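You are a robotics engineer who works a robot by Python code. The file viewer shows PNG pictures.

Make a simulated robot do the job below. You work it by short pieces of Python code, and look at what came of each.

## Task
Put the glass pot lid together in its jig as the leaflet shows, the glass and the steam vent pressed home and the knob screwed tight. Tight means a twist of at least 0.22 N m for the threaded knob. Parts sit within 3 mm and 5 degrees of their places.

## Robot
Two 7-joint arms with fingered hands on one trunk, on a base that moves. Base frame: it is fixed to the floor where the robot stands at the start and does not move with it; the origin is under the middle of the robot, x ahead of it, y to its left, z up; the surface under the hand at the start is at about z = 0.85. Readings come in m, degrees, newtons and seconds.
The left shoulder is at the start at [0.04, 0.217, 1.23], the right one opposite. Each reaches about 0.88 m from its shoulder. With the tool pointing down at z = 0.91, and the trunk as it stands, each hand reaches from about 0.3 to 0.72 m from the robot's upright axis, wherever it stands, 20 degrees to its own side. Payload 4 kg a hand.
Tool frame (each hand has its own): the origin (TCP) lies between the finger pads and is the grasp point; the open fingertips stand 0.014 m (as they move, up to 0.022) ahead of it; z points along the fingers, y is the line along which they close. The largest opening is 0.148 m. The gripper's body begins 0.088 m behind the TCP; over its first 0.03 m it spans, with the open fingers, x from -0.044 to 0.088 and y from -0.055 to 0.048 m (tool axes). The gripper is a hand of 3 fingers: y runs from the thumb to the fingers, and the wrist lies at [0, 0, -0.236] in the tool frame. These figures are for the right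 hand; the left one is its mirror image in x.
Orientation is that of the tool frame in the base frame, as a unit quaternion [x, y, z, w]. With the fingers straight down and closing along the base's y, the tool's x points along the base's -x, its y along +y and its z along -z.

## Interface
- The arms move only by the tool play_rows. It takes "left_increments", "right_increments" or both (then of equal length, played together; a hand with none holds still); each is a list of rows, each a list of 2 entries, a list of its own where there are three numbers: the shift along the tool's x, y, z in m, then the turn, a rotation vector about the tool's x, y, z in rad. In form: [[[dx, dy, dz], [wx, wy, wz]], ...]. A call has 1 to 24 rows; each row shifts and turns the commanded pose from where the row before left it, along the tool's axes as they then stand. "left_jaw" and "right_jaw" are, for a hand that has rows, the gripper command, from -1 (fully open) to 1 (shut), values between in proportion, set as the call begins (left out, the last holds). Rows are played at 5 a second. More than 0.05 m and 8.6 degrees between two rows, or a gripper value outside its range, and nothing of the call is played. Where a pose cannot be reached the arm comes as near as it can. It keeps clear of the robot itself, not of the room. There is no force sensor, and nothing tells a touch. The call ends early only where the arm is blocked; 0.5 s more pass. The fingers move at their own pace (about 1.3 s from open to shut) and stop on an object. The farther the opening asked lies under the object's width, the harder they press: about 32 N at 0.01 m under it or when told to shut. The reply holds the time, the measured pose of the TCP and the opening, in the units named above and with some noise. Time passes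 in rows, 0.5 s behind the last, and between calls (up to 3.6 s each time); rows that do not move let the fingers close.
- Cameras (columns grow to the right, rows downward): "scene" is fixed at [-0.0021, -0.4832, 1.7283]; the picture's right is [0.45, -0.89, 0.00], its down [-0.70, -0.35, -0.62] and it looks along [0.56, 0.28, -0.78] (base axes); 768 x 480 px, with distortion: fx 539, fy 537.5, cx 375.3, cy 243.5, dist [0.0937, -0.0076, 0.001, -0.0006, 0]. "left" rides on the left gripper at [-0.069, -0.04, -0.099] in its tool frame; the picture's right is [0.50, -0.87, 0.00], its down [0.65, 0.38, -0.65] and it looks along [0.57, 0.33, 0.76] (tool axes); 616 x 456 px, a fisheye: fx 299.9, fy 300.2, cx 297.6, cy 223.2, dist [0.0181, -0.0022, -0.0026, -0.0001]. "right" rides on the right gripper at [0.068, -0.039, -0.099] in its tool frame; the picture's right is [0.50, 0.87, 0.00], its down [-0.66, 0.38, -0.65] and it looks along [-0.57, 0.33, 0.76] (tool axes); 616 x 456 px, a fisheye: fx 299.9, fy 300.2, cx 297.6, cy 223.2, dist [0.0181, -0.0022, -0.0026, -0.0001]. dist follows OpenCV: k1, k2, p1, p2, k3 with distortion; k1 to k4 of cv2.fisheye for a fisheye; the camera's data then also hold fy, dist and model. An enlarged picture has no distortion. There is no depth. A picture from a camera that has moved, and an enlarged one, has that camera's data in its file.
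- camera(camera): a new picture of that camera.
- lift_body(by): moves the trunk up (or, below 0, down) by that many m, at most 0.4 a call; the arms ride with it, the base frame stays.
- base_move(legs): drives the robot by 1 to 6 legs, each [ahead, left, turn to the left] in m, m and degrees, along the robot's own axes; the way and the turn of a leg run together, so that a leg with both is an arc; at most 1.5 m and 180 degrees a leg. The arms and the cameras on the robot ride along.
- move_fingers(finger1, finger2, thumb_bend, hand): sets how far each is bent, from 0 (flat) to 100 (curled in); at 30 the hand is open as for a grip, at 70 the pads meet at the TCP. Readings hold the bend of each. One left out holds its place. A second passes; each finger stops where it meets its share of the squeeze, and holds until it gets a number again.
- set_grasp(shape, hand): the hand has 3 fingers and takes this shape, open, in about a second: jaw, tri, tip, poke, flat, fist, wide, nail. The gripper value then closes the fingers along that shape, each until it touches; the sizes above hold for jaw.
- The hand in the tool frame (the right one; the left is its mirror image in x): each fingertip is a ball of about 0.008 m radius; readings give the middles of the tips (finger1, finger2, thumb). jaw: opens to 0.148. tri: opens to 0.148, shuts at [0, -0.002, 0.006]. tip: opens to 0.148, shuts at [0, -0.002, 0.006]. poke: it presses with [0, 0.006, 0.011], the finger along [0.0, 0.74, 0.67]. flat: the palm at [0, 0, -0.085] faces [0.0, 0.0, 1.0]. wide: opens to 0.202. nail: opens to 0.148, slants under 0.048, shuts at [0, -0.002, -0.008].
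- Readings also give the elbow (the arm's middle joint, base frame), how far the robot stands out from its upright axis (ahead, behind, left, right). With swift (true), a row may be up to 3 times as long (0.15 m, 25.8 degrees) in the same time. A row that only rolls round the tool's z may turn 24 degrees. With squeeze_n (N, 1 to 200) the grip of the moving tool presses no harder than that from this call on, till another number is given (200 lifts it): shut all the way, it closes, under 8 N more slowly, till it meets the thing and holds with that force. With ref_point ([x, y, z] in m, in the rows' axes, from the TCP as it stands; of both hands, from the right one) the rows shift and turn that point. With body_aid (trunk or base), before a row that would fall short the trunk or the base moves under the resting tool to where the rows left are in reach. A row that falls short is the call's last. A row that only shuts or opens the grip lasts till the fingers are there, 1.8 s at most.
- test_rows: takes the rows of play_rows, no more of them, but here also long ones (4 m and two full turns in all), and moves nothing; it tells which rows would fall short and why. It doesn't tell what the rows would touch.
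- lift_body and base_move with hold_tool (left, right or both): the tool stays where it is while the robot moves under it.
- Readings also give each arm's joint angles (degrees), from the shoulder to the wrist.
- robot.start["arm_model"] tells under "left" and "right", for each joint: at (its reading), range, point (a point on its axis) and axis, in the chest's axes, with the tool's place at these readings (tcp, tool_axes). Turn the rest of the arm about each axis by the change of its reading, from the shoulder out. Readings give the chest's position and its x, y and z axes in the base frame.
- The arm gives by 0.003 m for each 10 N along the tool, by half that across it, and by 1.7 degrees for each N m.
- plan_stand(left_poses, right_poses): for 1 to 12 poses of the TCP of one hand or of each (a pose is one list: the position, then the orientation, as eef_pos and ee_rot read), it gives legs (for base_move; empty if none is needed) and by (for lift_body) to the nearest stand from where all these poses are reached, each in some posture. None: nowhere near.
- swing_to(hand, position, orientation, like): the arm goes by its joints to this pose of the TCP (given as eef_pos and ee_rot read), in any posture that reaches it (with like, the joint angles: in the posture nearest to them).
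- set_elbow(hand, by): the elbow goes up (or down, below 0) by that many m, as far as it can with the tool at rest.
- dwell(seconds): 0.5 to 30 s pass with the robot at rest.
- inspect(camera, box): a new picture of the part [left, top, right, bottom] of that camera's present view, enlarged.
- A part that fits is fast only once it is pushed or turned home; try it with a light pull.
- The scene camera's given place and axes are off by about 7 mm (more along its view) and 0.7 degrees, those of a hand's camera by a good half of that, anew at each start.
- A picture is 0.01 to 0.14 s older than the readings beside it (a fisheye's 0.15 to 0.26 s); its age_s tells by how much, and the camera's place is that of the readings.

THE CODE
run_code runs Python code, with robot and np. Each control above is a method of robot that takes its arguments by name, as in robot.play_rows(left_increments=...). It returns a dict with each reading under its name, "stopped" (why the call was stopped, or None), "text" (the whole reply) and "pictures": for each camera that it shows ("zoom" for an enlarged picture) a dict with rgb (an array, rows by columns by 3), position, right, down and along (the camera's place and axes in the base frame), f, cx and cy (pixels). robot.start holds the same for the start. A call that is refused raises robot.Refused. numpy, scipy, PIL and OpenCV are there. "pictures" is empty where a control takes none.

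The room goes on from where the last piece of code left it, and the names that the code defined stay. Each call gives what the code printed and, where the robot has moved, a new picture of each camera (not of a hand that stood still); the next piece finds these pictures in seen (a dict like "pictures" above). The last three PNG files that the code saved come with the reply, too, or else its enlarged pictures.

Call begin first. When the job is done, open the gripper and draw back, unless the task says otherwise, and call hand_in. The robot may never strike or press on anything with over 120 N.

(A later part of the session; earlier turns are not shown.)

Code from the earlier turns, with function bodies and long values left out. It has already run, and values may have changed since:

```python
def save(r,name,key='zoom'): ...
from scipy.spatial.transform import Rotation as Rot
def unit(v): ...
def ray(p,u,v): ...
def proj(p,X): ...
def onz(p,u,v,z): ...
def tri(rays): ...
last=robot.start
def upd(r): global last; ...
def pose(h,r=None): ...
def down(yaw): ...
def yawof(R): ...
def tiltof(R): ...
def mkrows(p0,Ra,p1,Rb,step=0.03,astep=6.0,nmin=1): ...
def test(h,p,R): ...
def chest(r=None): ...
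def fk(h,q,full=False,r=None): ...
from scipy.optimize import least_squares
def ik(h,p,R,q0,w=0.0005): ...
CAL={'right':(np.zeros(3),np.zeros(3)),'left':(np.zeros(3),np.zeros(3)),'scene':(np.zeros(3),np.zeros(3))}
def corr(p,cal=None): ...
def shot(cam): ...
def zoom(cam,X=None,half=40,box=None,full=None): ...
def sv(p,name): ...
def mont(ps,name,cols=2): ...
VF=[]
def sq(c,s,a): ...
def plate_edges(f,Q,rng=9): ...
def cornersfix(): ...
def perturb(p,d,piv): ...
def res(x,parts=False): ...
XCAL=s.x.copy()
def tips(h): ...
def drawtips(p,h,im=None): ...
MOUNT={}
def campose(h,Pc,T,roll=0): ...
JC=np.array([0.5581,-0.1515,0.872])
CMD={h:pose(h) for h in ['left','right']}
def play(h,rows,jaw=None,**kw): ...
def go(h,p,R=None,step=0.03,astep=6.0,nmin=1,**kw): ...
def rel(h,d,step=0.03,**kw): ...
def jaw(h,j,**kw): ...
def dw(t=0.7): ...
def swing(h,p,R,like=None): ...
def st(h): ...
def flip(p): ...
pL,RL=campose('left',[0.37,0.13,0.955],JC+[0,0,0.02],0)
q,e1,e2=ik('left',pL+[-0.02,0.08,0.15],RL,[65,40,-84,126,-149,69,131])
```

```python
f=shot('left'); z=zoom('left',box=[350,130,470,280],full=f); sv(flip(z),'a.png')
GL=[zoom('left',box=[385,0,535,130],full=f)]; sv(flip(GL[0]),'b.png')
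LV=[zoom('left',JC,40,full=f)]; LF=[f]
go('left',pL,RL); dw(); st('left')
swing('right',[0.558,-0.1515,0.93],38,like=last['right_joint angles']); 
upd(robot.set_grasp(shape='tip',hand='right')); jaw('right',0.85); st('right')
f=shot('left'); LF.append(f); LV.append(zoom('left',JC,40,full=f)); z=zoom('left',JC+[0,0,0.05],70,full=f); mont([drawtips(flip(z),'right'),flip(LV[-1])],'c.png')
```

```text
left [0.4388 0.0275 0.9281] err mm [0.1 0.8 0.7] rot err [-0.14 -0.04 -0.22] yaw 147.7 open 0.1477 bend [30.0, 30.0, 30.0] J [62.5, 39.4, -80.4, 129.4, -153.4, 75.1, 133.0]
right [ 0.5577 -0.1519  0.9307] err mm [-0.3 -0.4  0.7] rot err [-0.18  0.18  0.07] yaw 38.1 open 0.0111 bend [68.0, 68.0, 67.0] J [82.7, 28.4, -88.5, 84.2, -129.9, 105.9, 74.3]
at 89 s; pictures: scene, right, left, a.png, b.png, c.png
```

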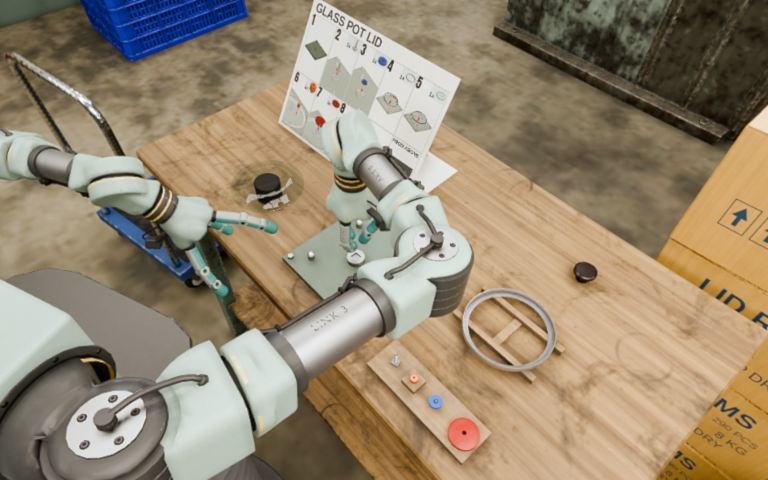

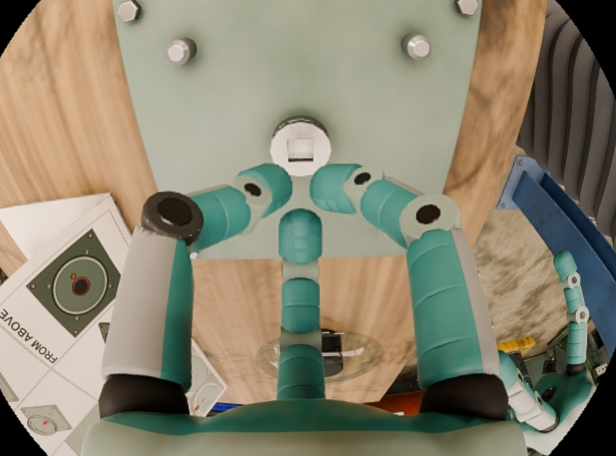

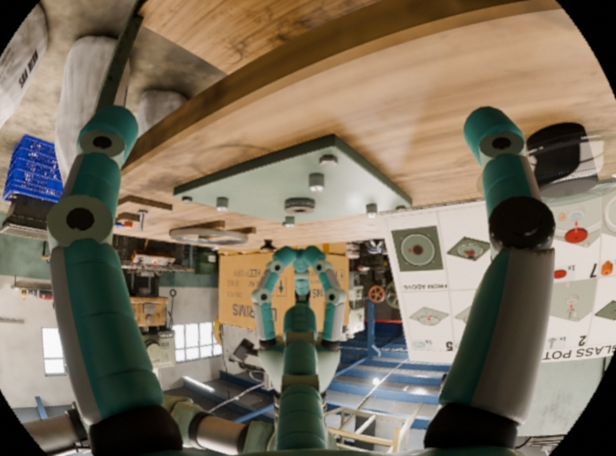

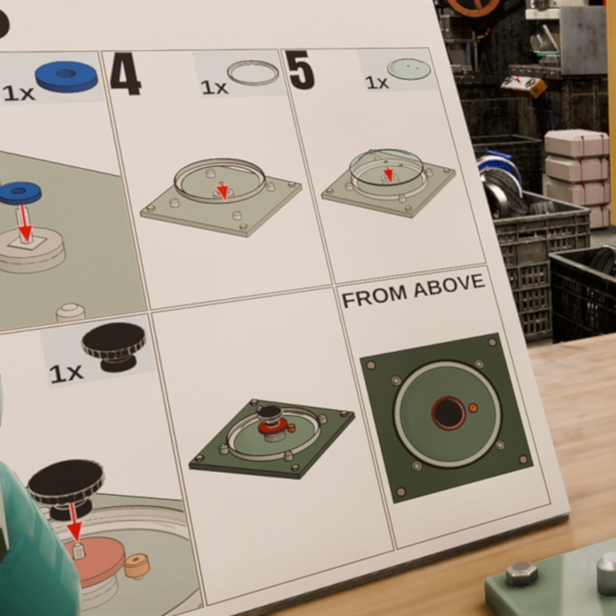

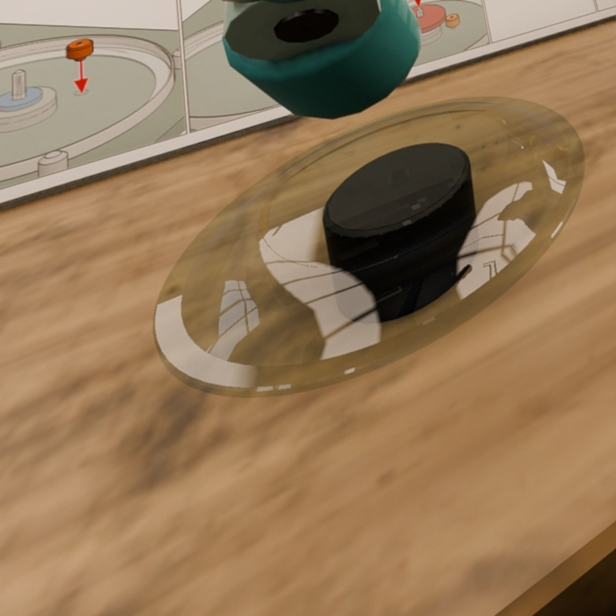

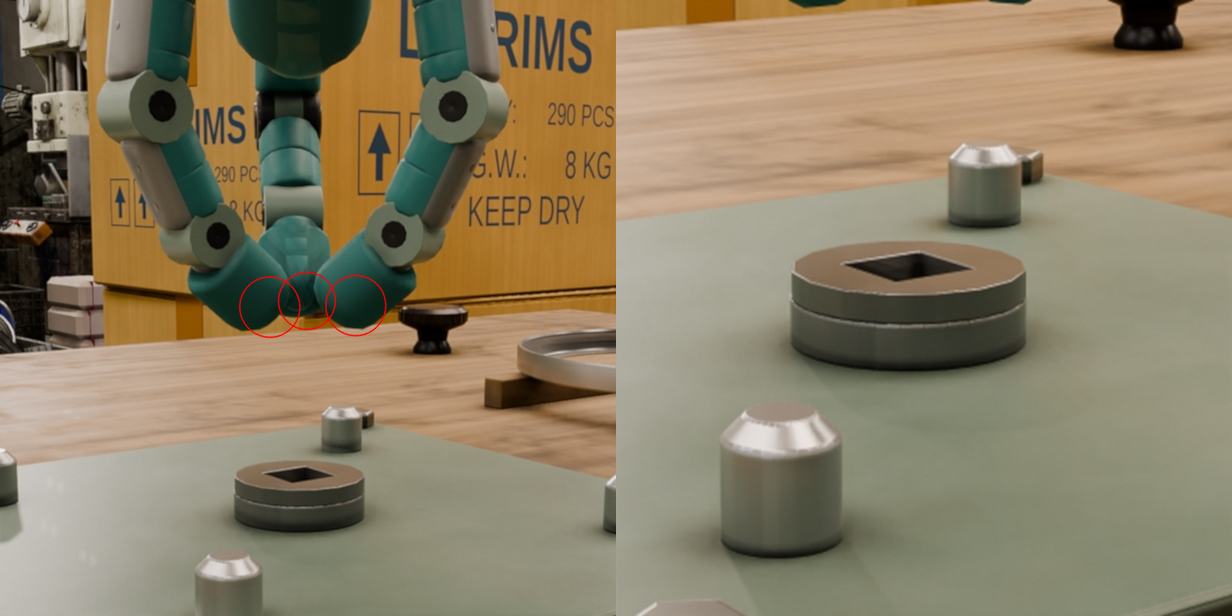

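```python
upd(robot.set_grasp(shape='jaw',hand='right'))
ims=[]
for j in [-1,-0.8,-0.4,0.3,0.7,0.9]:
    jaw('right',j); print(j,last['right_opening'],last['right_fingertips'],last['right_bend'])
    z=zoom('left',np.array([0.558,-0.1515,0.94]),100 if j<0 else 60); ims.append(drawtips(flip(z),'right'))
mont(ims[:2],'a.png');mont(ims[2:4],'b.png');mont(ims[4:],'c.png')
```

```text
-1 0.1478 [[0.0708, 0.0411, 0.0061], [-0.0711, 0.0409, 0.0059], [0.0002, -0.0828, 0.0052]] [30.0, 30.0, 30.0]
-0.8 0.132 [[0.0642, 0.0371, 0.0058], [-0.0643, 0.0369, 0.0057], [-0.0004, -0.0756, 0.006]] [35.0, 34.0, 35.0]
-0.4 0.1023 [[0.0512, 0.0294, 0.006], [-0.0505, 0.03, 0.0065], [0.0008, -0.0595, 0.0061]] [42.0, 42.0, 43.0]
0.3 0.0508 [[0.0297, 0.0164, 0.0065], [-0.0291, 0.0173, 0.0058], [-0.0002, -0.0338, 0.0058]] [56.0, 56.0, 56.0]
0.7 0.0211 [[0.0173, 0.0088, 0.0061], [-0.0149, 0.0108, 0.006], [0.0001, -0.0196, 0.0064]] [64.0, 64.0, 64.0]
0.9 0.0069 [[0.0093, 0.0054, 0.0065], [-0.0098, 0.006, 0.0054], [-0.0007, -0.0108, 0.0061]] [68.0, 68.0, 68.0]
at 101 s; pictures: scene, right, a.png, b.png, c.png
```

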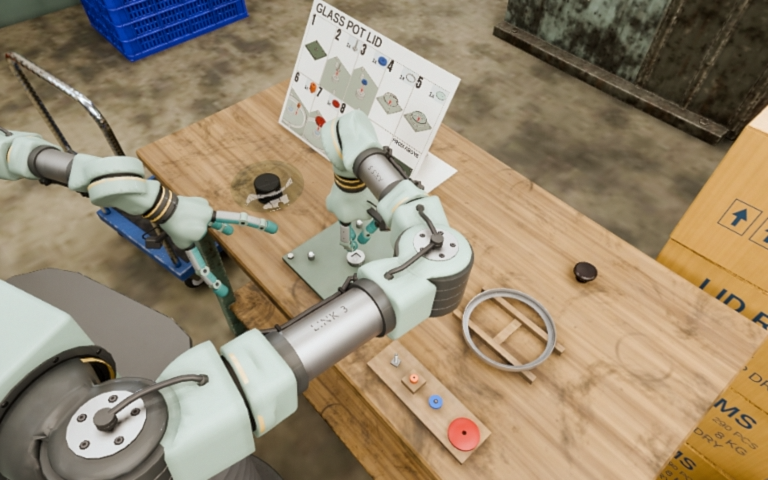

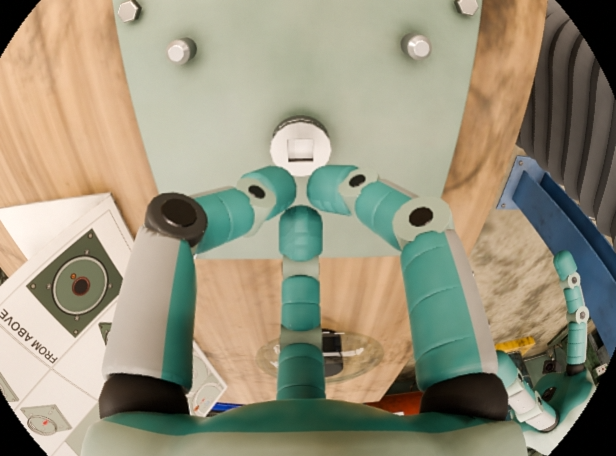

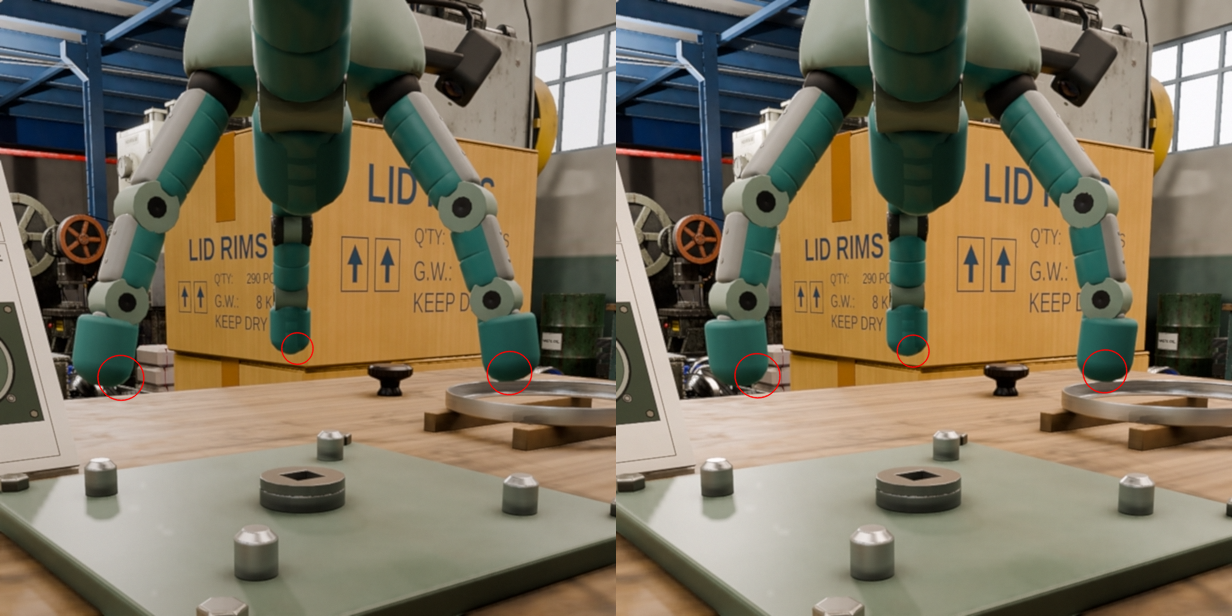

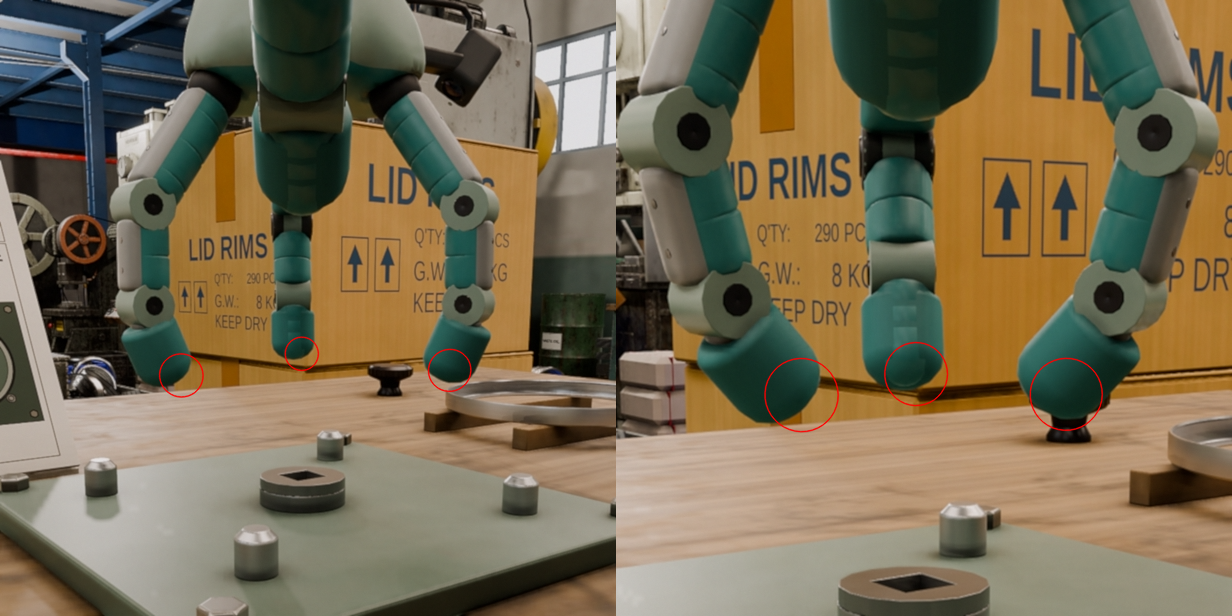

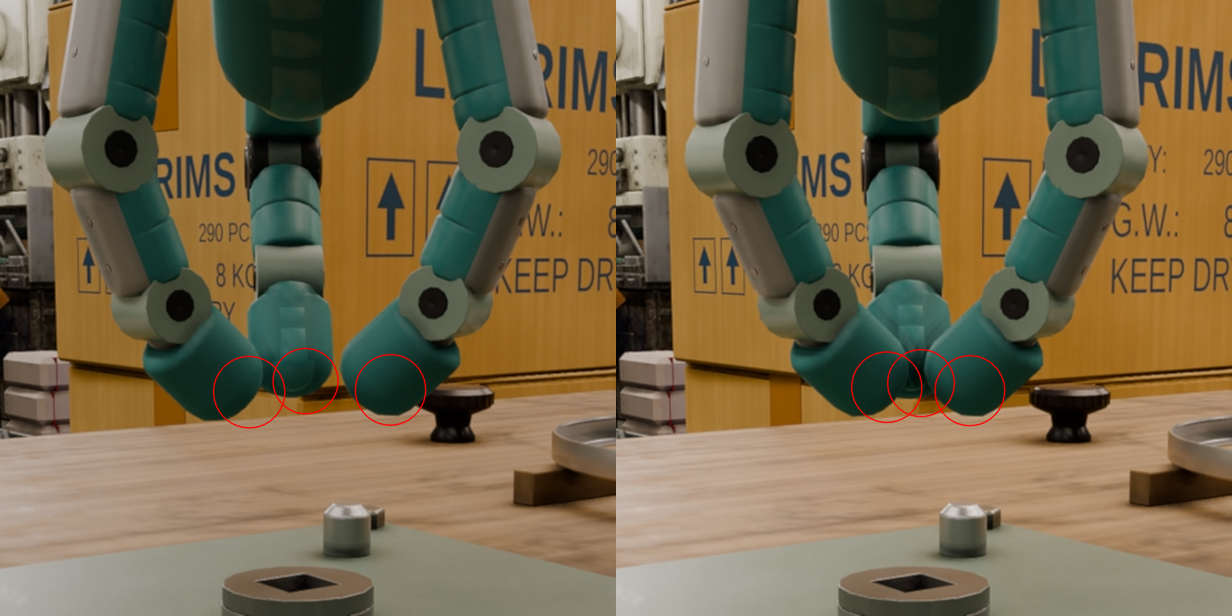

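```python
JC=XCAL[6:9].copy(); JY=-21.0
print(proj(flip(LV[-1]),sq(JC,0.0152,JY)), LV[-1]['f'])
jaw('right',-1)
go('right',[0.558,-0.1515,0.98],38); go('right',[0.385,-0.345,0.97],38); go('right',[0.385,-0.345,0.95],38); dw(); st('right')
SC=np.array([0.3946,-0.3212,0.872]); VE=np.array([0.3762,-0.3627,0.878]); BL=np.array([0.3586,-0.4092,0.868]); RD=np.array([0.336,-0.467,0.864])
f=shot('right'); A1=[zoom('right',SC,40,full=f),zoom('right',VE,40,full=f)]; mont(A1,'a.png')
go('right',[0.385,-0.345,0.95],128); dw(); st('right')
f=shot('right'); A2=[zoom('right',SC,40,full=f),zoom('right',VE,40,full=f)]; mont(A2,'b.png')
go('right',[0.385,-0.345,0.95],218); dw(); st('right')
f=shot('right'); A3=[zoom('right',SC,40,full=f),zoom('right',VE,40,full=f)]; mont(A3,'c.png')
```

```text
[[241.1905 316.5634]
 [297.5566 336.7815]
 [378.4038 322.1191]
 [320.665  302.8813]] 2267.7
right [ 0.3851 -0.3449  0.9503] err mm [0.1 0.1 0.3] rot err [-0.11 -0.04 -0.08] yaw 37.9 open 0.1478 bend [30.0, 30.0, 30.0] J [81.8, 69.8, -88.0, 123.5, -128.8, 105.0, 72.7]
right [ 0.3853 -0.3457  0.9512] err mm [ 0.3 -0.7  1.2] rot err [0.15 0.31 0.05] yaw 128.0 open 0.1478 bend [30.0, 30.0, 30.0] J [88.4, 69.7, -97.2, 122.9, -125.9, 99.8, -15.2]
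right [ 0.3852 -0.3454  0.9514] err mm [ 0.2 -0.4  1.4] rot err [-0.04  0.11 -0.19] yaw -142.2 open 0.1478 bend [30.0, 30.0, 30.0] J [96.3, 69.1, -107.4, 123.1, -123.0, 94.5, -102.3]
at 117 s; pictures: scene, right, a.png, b.png, c.png
```

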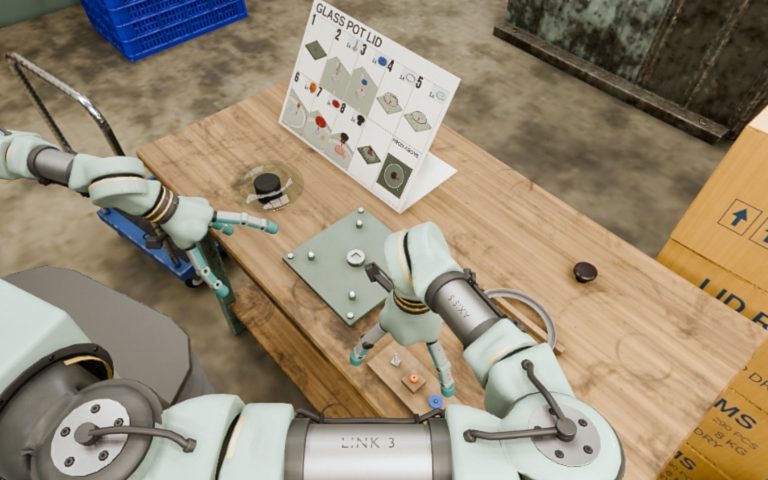

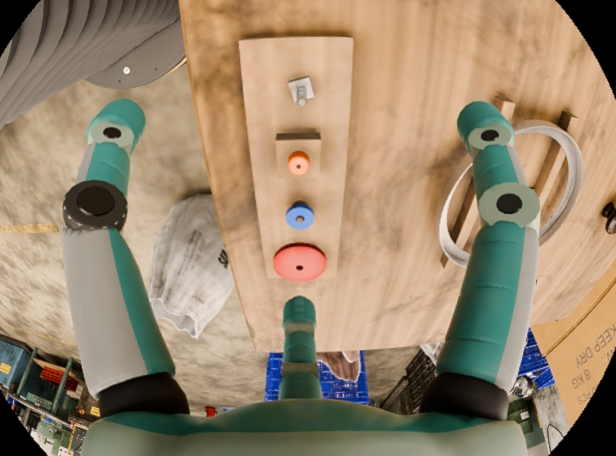

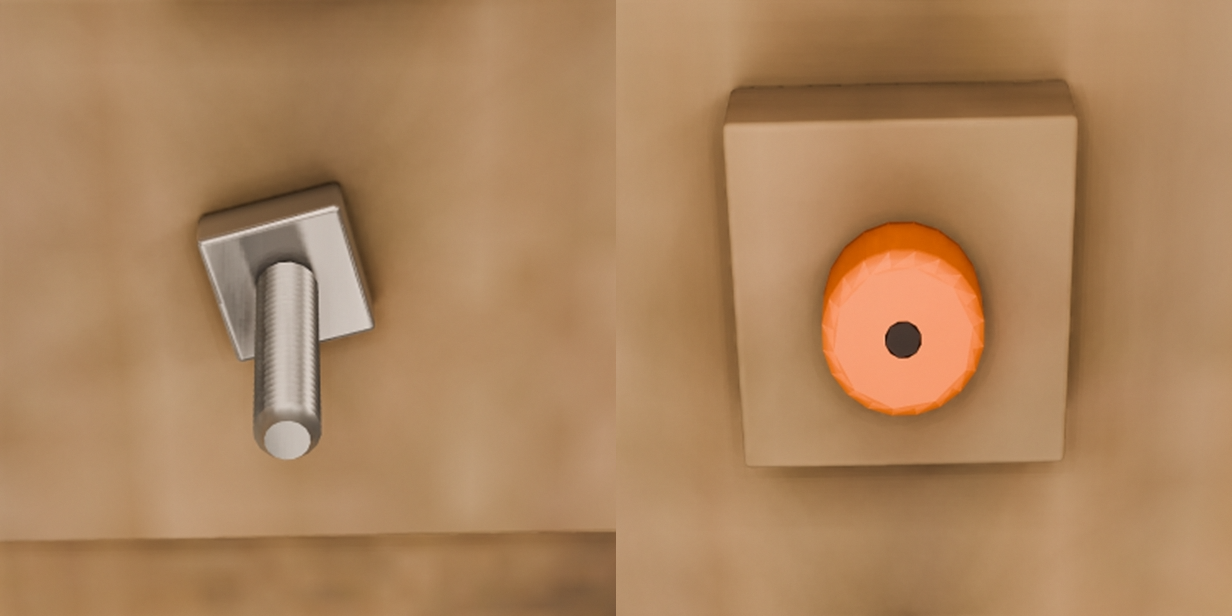

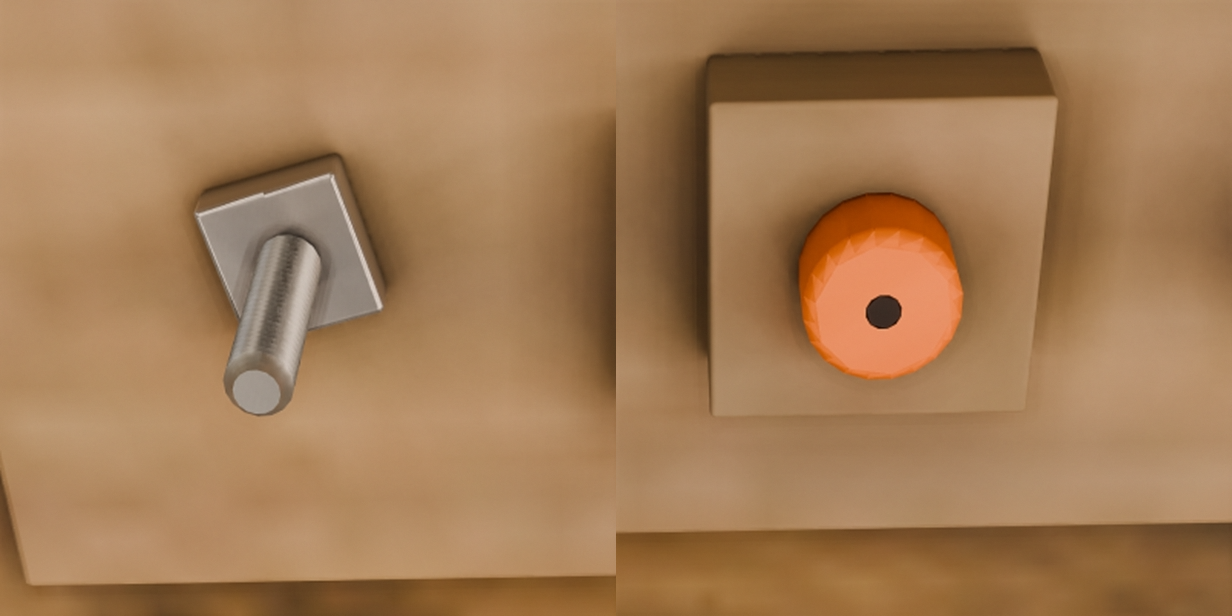

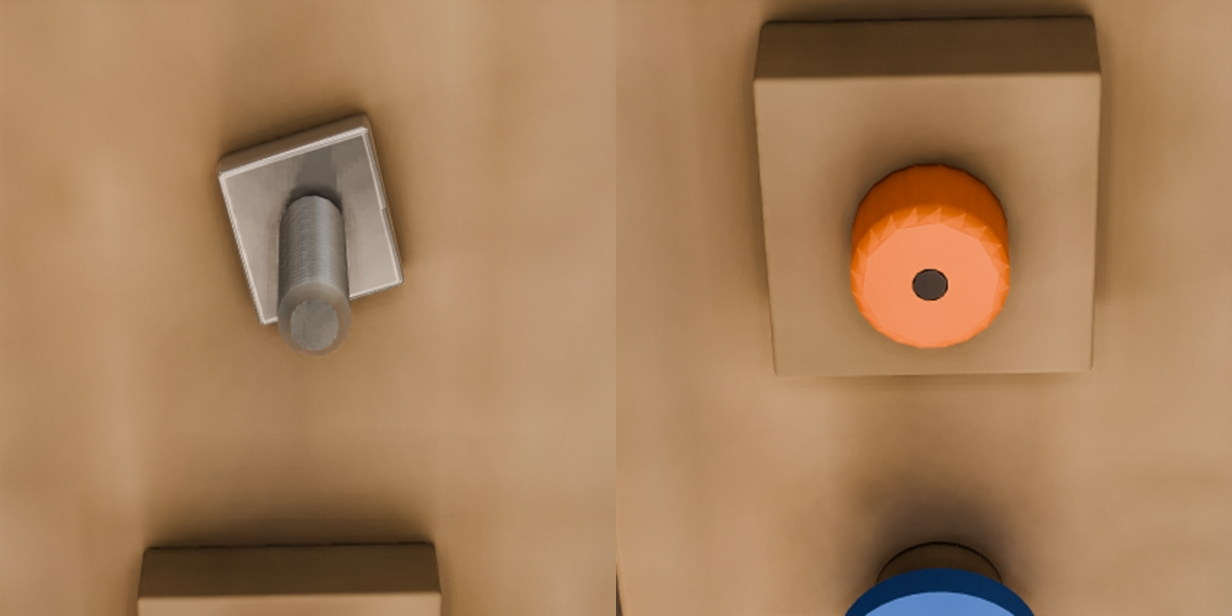

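```python
zc=MOUNT['right'][1].inv().apply([0,0,1.])
CAL['right']=(XCAL[:3]-0.005*zc,XCAL[3:6]); JC=XCAL[6:9]+[0,0,0.005]; print(CAL['right'],JC)
A1=[corr(p) for p in A1];A2=[corr(p) for p in A2];A3=[corr(p) for p in A3]
SCT,e=tri([ray(A1[0],287,440),ray(A2[0],256,392),ray(A3[0],315,326)]); print('screw tip',SCT,e)
cs=[[(199,242),(339,207),(374,327),(241,360)],[(196,214),(333,174),(383,309),None],[(219,175),(367,127),(402,282),(261,325)]]
for z in [0.860,0.864,0.868]:
  for a,c in zip([A1,A2,A3],cs):
    W=np.array([onz(a[0],*u,z) for u in c if u]); print(z,(W[0]+W[2])/2,np.linalg.norm(W[0]-W[1]),np.linalg.norm(W[2]-W[1]),np.degrees(np.arctan2(*(W[1]-W[0])[1::-1]))%90,np.degrees(np.arctan2(*(W[2]-W[1])[1::-1]))%90)
VT,e=tri([ray(A1[1],903-616,340),ray(A2[1],883-616,312),ray(A3[1],930-616,285)]); print('vent top',VT,e)
print('vent dia',np.linalg.norm(onz(A1[1],823-616,330,VT[2]-0.001)-onz(A1[1],985-616,330,VT[2]-0.001)))
print('shank',np.linalg.norm(onz(A1[0],253,428,SCT[2]-0.002)-onz(A1[0],321,428,SCT[2]-0.002)))
# block top corners
bc=[[(724,125),(1077,116),(1062,460),(746,465)],[(710,103),(1056,97),(1024,409),(712,415)],[(755,80),(1101,73),(1091,371),(777,375)]]
print(tri([ray(a[1],*(np.mean([c[0],c[2]],0)-[616,0])) for a,c in zip([A1,A2,A3],bc)]))
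```

```text
(array([-0.0025,  0.0017, -0.0052]), array([0.0029, 0.0016, 0.0028])) [ 0.5581 -0.1515  0.8746]
screw tip [ 0.3973 -0.3177  0.891 ] [0.0008, 0.0004, 0.0005]
0.86 [ 0.3986 -0.316   0.86  ] 0.01409323529959839 0.013817530887452285 83.374292064641 83.63606742384167
0.86 [ 0.3953 -0.3164  0.86  ] 0.013967139027475324 0.013998949763677427 83.95966907790535 84.10127048280182
0.86 [ 0.3966 -0.3185  0.86  ] 0.014170507479882305 0.013979463572726197 84.28394799883058 83.2350922666702
0.864 [ 0.3977 -0.3181  0.864 ] 0.013801817694253215 0.013531814252669385 83.37429206464105 83.63606742384178
0.864 [ 0.3967 -0.3176  0.864 ] 0.01367831324150325 0.013709466165044674 83.9596690779053 84.10127048280197
0.864 [ 0.397  -0.3175  0.864 ] 0.013879004498308267 0.013691890575214206 84.28394799883071 83.23509226667002
0.868 [ 0.3969 -0.3203  0.868 ] 0.013510400088908046 0.01324609761788649 83.37429206464094 83.63606742384167
0.868 [ 0.3981 -0.3188  0.868 ] 0.01338948745553123 0.013419982566411984 83.95966907790528 84.10127048280188
0.868 [ 0.3974 -0.3165  0.868 ] 0.013587501516734178 0.013404317577702262 84.28394799883057 83.23509226667014
vent top [ 0.3777 -0.361   0.881 ] [0.0008, 0.0004, 0.0005]
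vent dia 0.01406659450959122
shank 0.006003667380887302
(array([ 0.3778, -0.361 ,  0.8697]), [0.0016, 0.0007, 0.0012])
at 117 s; pictures: none, as the robot has not moved
```

```python
go('right',[0.3972,-0.3177,0.95],128); go('right',[0.3972,-0.3177,0.95],38)
jaw('right',0.65)
go('right',[0.3972,-0.3177,0.915],38,step=0.015); dw(); st('right')
z1=zoom('right',SCT,50)
print(proj(z1,SCT))
go('right',[0.3972,-0.3177,0.889],38,step=0.008); dw(); st('right')
z2=zoom('right',SCT,50); print(proj(z2,SCT))
mont([drawtips(z1,'right')*0+z1['rgb'],drawtips(z2,'right')],'a.png')
```

```text
right [ 0.3971 -0.3183  0.9157] err mm [-0.1 -0.6  0.7] rot err [-0.18 -0.18  0.07] yaw 38.1 open 0.025 bend [63.0, 63.0, 63.0] J [69.0, 64.1, -79.4, 121.5, -136.1, 106.1, 75.2]
[305.3635 319.3106]
right [ 0.3971 -0.3179  0.8912] err mm [-0.1 -0.2  2.2] rot err [-0.18 -0.18 -0.08] yaw 37.9 open 0.025 bend [63.0, 63.0, 63.0] J [65.6, 63.5, -79.9, 119.9, -137.6, 102.6, 76.2]
[306.1988 310.2791]
at 131 s; pictures: scene, right, a.png
```

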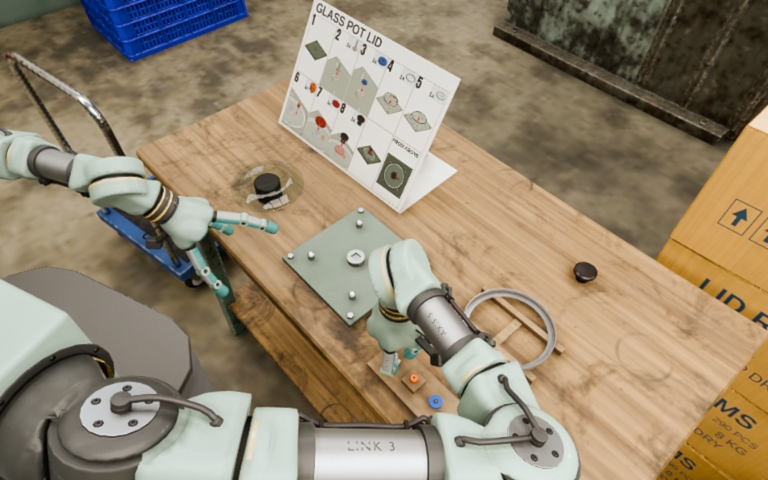

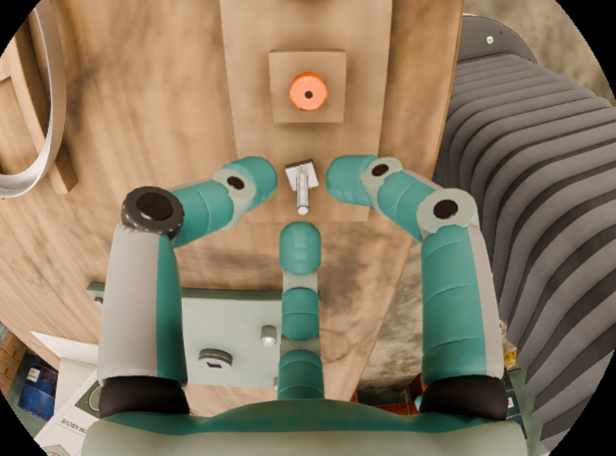

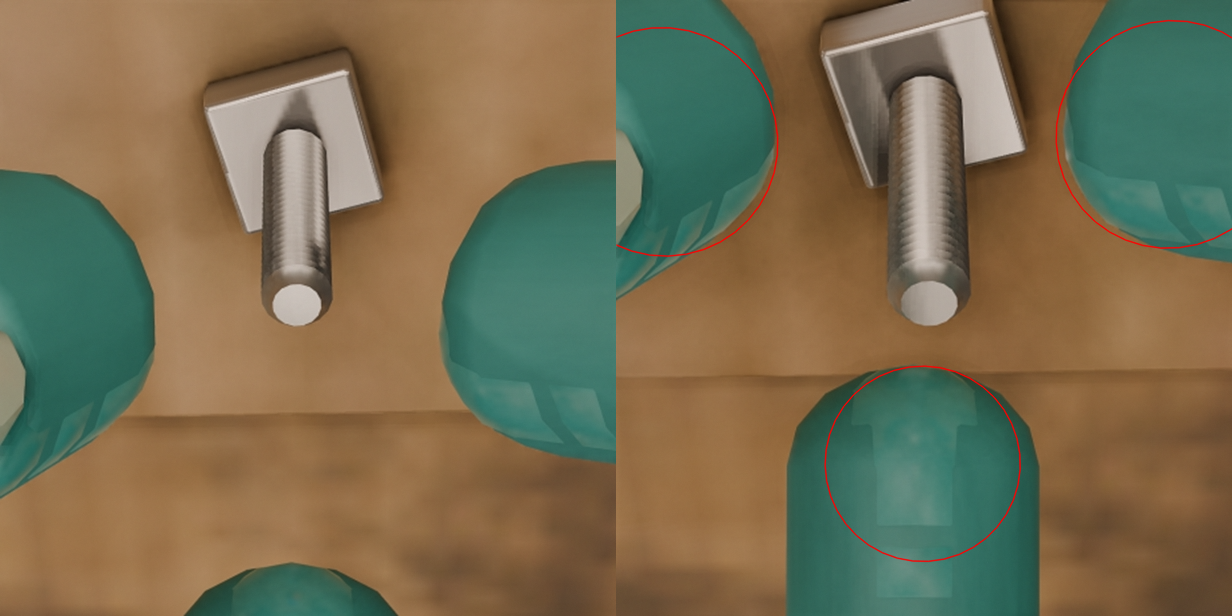

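```python
rel('right',z2['right']*0.0006+[0,0,-0.002]); 
jaw('right',1.0,squeeze_n=6); dw(1); st('right'); print(last['right_fingertips'])
z1=zoom('right',SCT-[0,0,0.012],50)
rel('right',[0,0,0.03],step=0.008); dw(); st('right')
z2=zoom('right',SCT+[0,0,0.018],50)
mont([z1,z2],'a.png')
```

```text
right [ 0.3962 -0.3168  0.8876] err mm [-0.4  0.7  0.6] rot err [-0.11 -0.04 -0.08] yaw 37.9 open 0.0014 bend [70.0, 70.0, 70.0] J [65.3, 63.3, -80.0, 120.0, -137.9, 102.5, 76.5]
[[0.0082, 0.004, 0.0057], [-0.0074, 0.0035, 0.0058], [-0.0006, -0.0095, 0.0061]]
right [ 0.396  -0.3183  0.9175] err mm [-0.6 -0.8  0.5] rot err [-0.18 -0.18 -0.08] yaw 37.9 open 0.0018 bend [69.0, 70.0, 69.0] J [68.9, 64.2, -79.0, 121.6, -136.1, 106.5, 75.0]
at 137 s; pictures: scene, right, a.png
```

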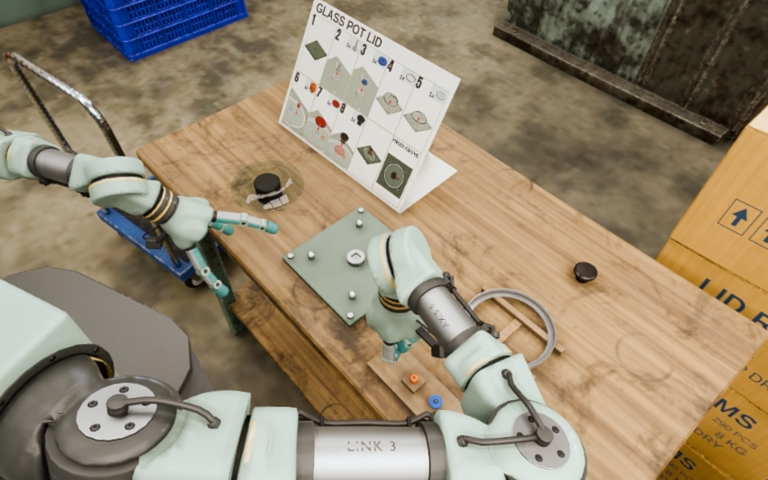

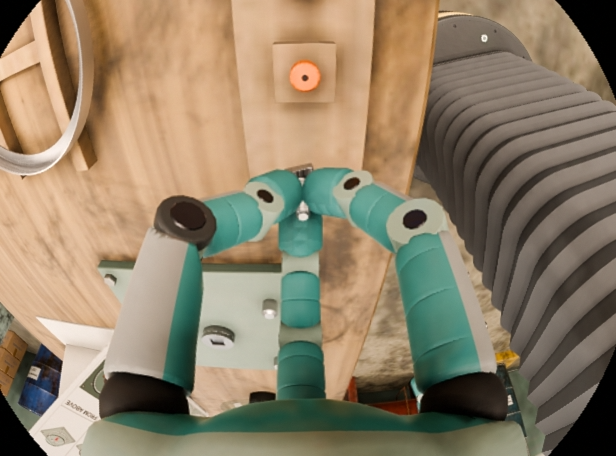

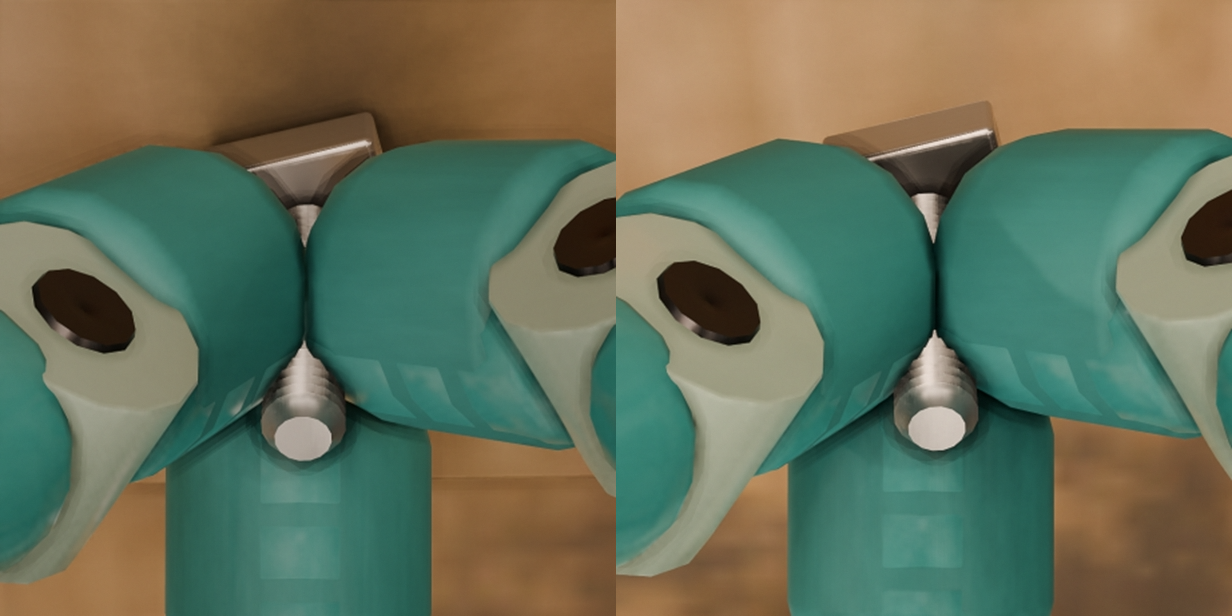

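```python
rel('right',[0,0,0.03],step=0.015)
go('right',[JC[0],JC[1],0.945],23.2,step=0.02); go('right',[JC[0],JC[1],0.908],23.2,step=0.01); dw(); st('right')
def two(X,name='a.png',hr=50,hl=28,XL=None):
    global zr,zl
    zr=zoom('right',X,hr); zl=flip(zoom('left',(X if XL is None else XL)+LOFF,hl)); mont([zr,zl],name); return zr,zl
LOFF=np.array([-0.0022,-0.0015,0.003])
two(JC+[0,0,0.005]); print(proj(zr,sq(JC,0.0152,JY)),proj(zl,sq(JC,0.0152,JY)))
```

```text
right [ 0.5593 -0.1522  0.9083] err mm [ 1.2 -0.7  0.3] rot err [-0.22 -0.05  0.23] yaw 23.4 open 0.0026 bend [70.0, 70.0, 69.0] J [74.4, 27.5, -79.7, 82.9, -140.6, 111.2, 84.4]
[[246.9415 379.1327]
 [407.8376 340.8748]
 [368.2935 193.4123]
 [198.0999 236.5939]] [[217.3284 355.7433]
 [274.7673 375.4143]
 [357.0348 361.3088]
 [298.1976 342.5908]]
at 144 s; pictures: scene, right, a.png
```

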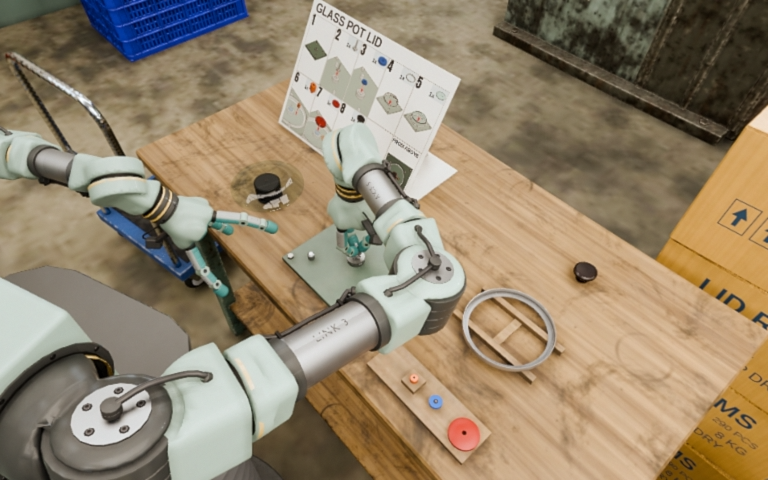

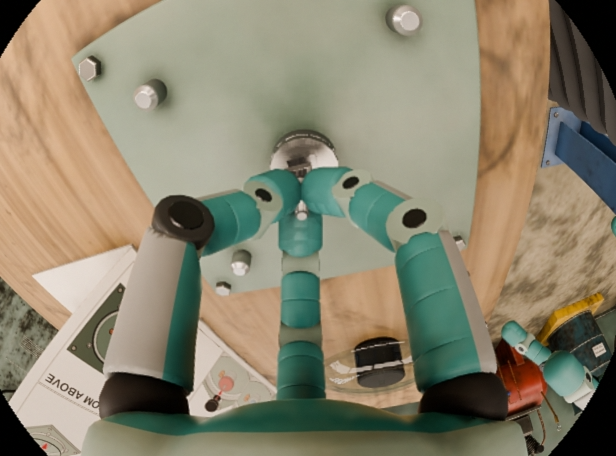

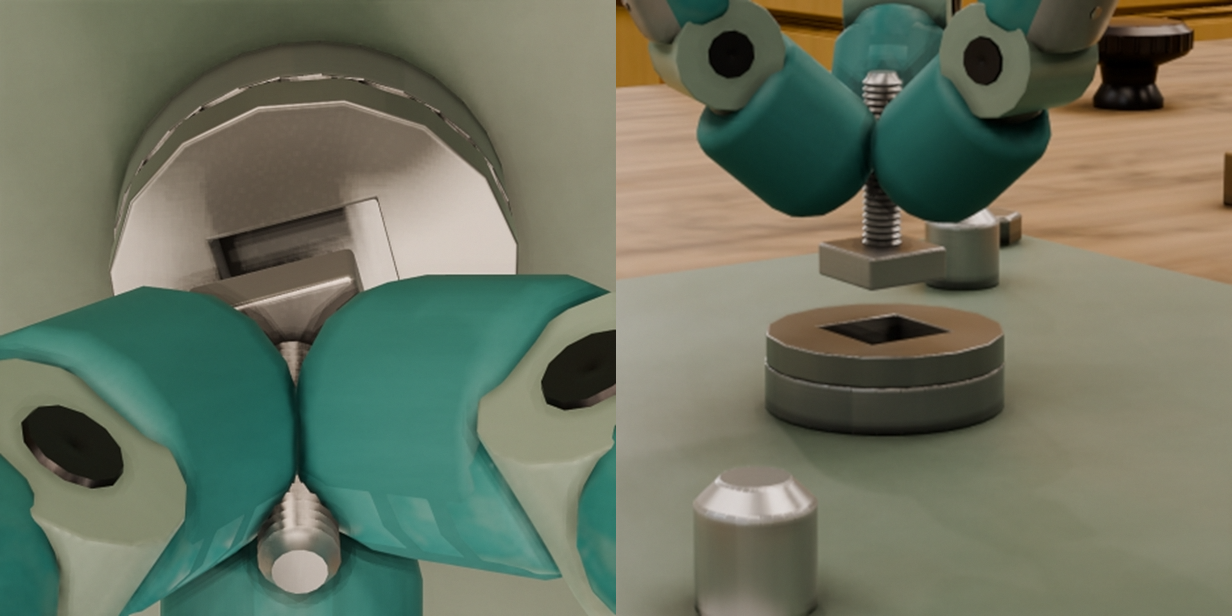

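```python
def reg(p,Xs,uvs):
    # shift camera sideways so that known points fall on their pixels
    q=dict(p); d=np.zeros(3)
    for X,uv in zip(Xs,uvs):
        o,r=ray(p,*uv); w=np.array(X)-o; d+=(w-(w@r)*r)/len(Xs)
    q['position']=p['position']+d; q.pop('raw',None); return q
Q=sq(JC,0.0152,JY)
r_=reg(zr,[Q[3],Q[2]],[(208,240),(378,198)]); print(r_['position']-zr['position'],proj(r_,Q))
l_=reg(zl,Q,[(820-616,328),(876-616,345),(949-616,331),(892-616,314)]); print(l_['position']-zl['position'],proj(l_,Q))
def fitsq(obsl,x0,side):
    def f(x):
        Qh=sq(x[:3],side,x[3]); return np.concatenate([proj(p,Qh[k]+[0,0,dz])-np.array(uv) for p,k,dz,uv in obsl])
    s=least_squares(f,x0,x_scale=[.001]*3+[1]); return s.x,s.fun.round(1)
x,e=fitsq([(r_,3,0,(190,288)),(r_,2,0,(352,249)),(l_,0,0,(820-616,272)),(l_,1,0,(869-616,289)),(l_,2,0,(945-616,276))],np.r_[JC+[0,0,0.008],JY],0.014)
print((x[:3]-JC)*1000,x[3],e)
T,e=tri([ray(r_,300,572),ray(l_,880-616,73)]); print((T-JC)*1000,e)
```

```text
[ 0.0005 -0.0007 -0.0002] [[256.223  382.5422]
 [417.2123 344.355 ]
 [378.2755 197.1709]
 [207.9761 240.2707]]
[-0.0029 -0.0007 -0.0043] [[198.9675 326.7728]
 [255.7178 345.3929]
 [338.4215 332.0446]
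 [280.2421 314.3261]]
[ 1.5094 -1.5191  8.0714] -21.582653062720976 [-0.6 -0.2  0.7 -0.2 -2.   0.3  0.3 -1.4  0.9  0.9]
[ 1.4465 -1.005  38.9186] [0.0001, 0.0001]
at 144 s; pictures: none, as the robot has not moved
```

```python
go('right',CMD['right'][0]+[-0.0015,0.0015,-0.006],23.7,step=0.003); dw(); st('right')
two(JC+[0,0,0.005]);
```

```text
right [ 0.5554 -0.1507  0.902 ] err mm [-1.2 -0.7  0. ] rot err [-0.22 -0.05 -0.27] yaw 23.4 open 0.0026 bend [70.0, 70.0, 69.0] J [73.7, 27.5, -79.7, 83.4, -140.9, 110.7, 85.1]
at 145 s; pictures: scene, right, a.png
```

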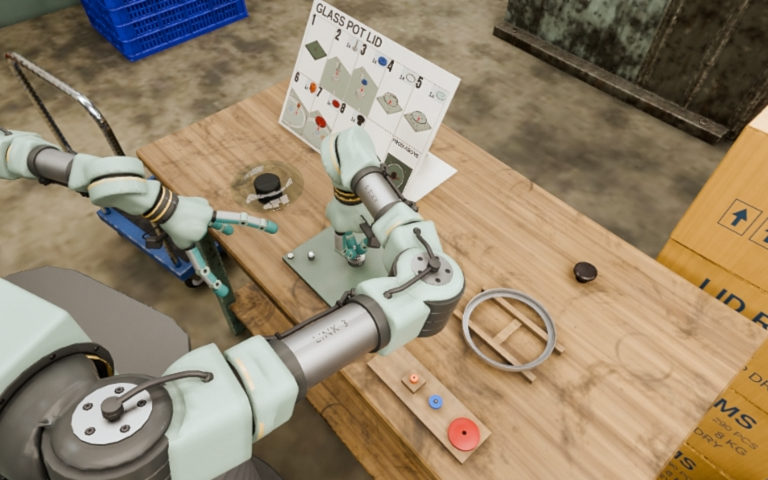

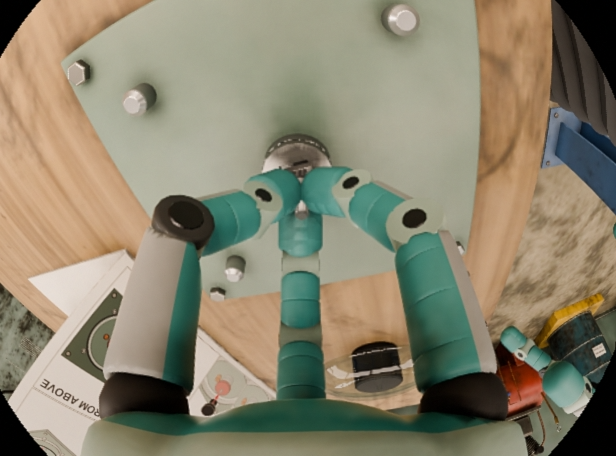

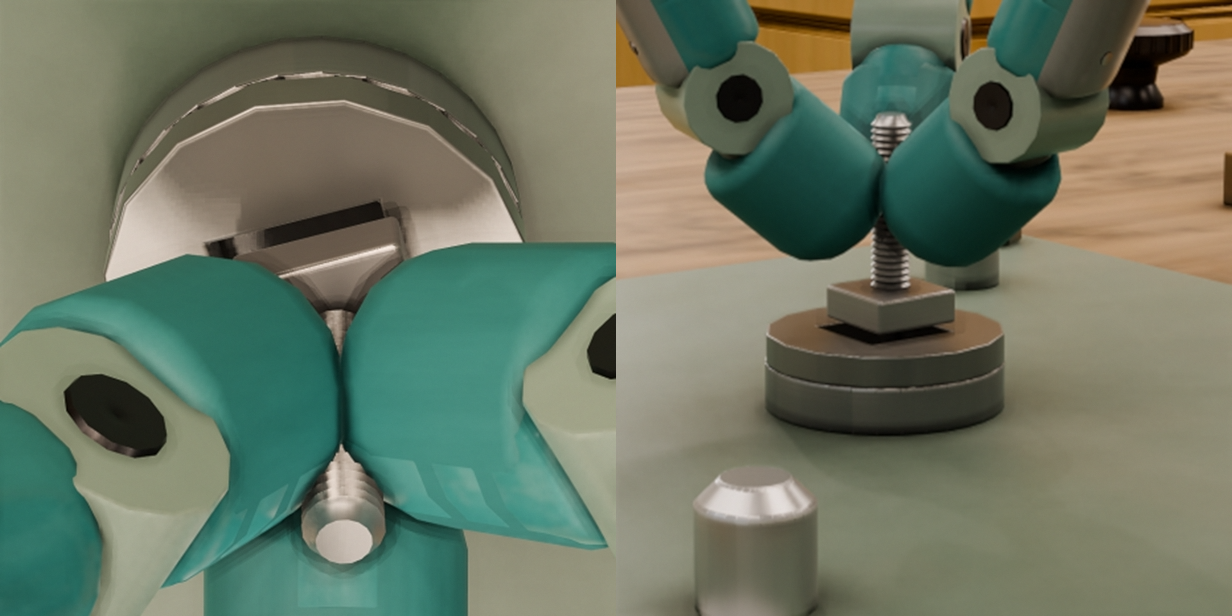

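```python
r_=reg(zr,[Q[3],Q[2]],[(204,243),(381,200)]); print(r_['position']-zr['position'],proj(r_,Q))
l_=reg(zl,Q,[(820-616,328),(876-616,345),(949-616,331),(892-616,314)]); print(l_['position']-zl['position'])
x,e=fitsq([(r_,3,0,(233,257)),(r_,2,0,(395,215)),(l_,0,0,(828-616,316)),(l_,1,0,(878-616,334)),(l_,2,0,(955-616,319))],np.r_[JC+[0,0,0.008],JY],0.014)
print((x[:3]-JC)*1000,x[3],e)
T,e=tri([ray(r_,345,541),ray(l_,891-616,116)]); print((T-JC)*1000,e)
dw(2); st('right'); two(JC+[0,0,0.005]);
```

```text
[-0.0003 -0.0011 -0.0006] [[256.5685 388.818 ]
 [423.0431 350.3408]
 [380.3765 199.8807]
 [203.9557 243.5364]]
[-0.0029 -0.0008 -0.0043]
[-1.6409  0.6675  2.0571] -20.537233705596023 [-1.  -0.3  1.1  0.1 -2.1 -0.1  1.3 -1.4  0.3  1.5]
[-1.8741  1.0513 32.9287] [0.0001, 0.0001]
right [ 0.5554 -0.1507  0.902 ] err mm [-1.2 -0.7  0. ] rot err [-0.22 -0.05 -0.27] yaw 23.4 open 0.0027 bend [70.0, 70.0, 69.0] J [73.7, 27.5, -79.7, 83.4, -140.9, 110.7, 85.1]
at 147 s; pictures: scene, a.png
```

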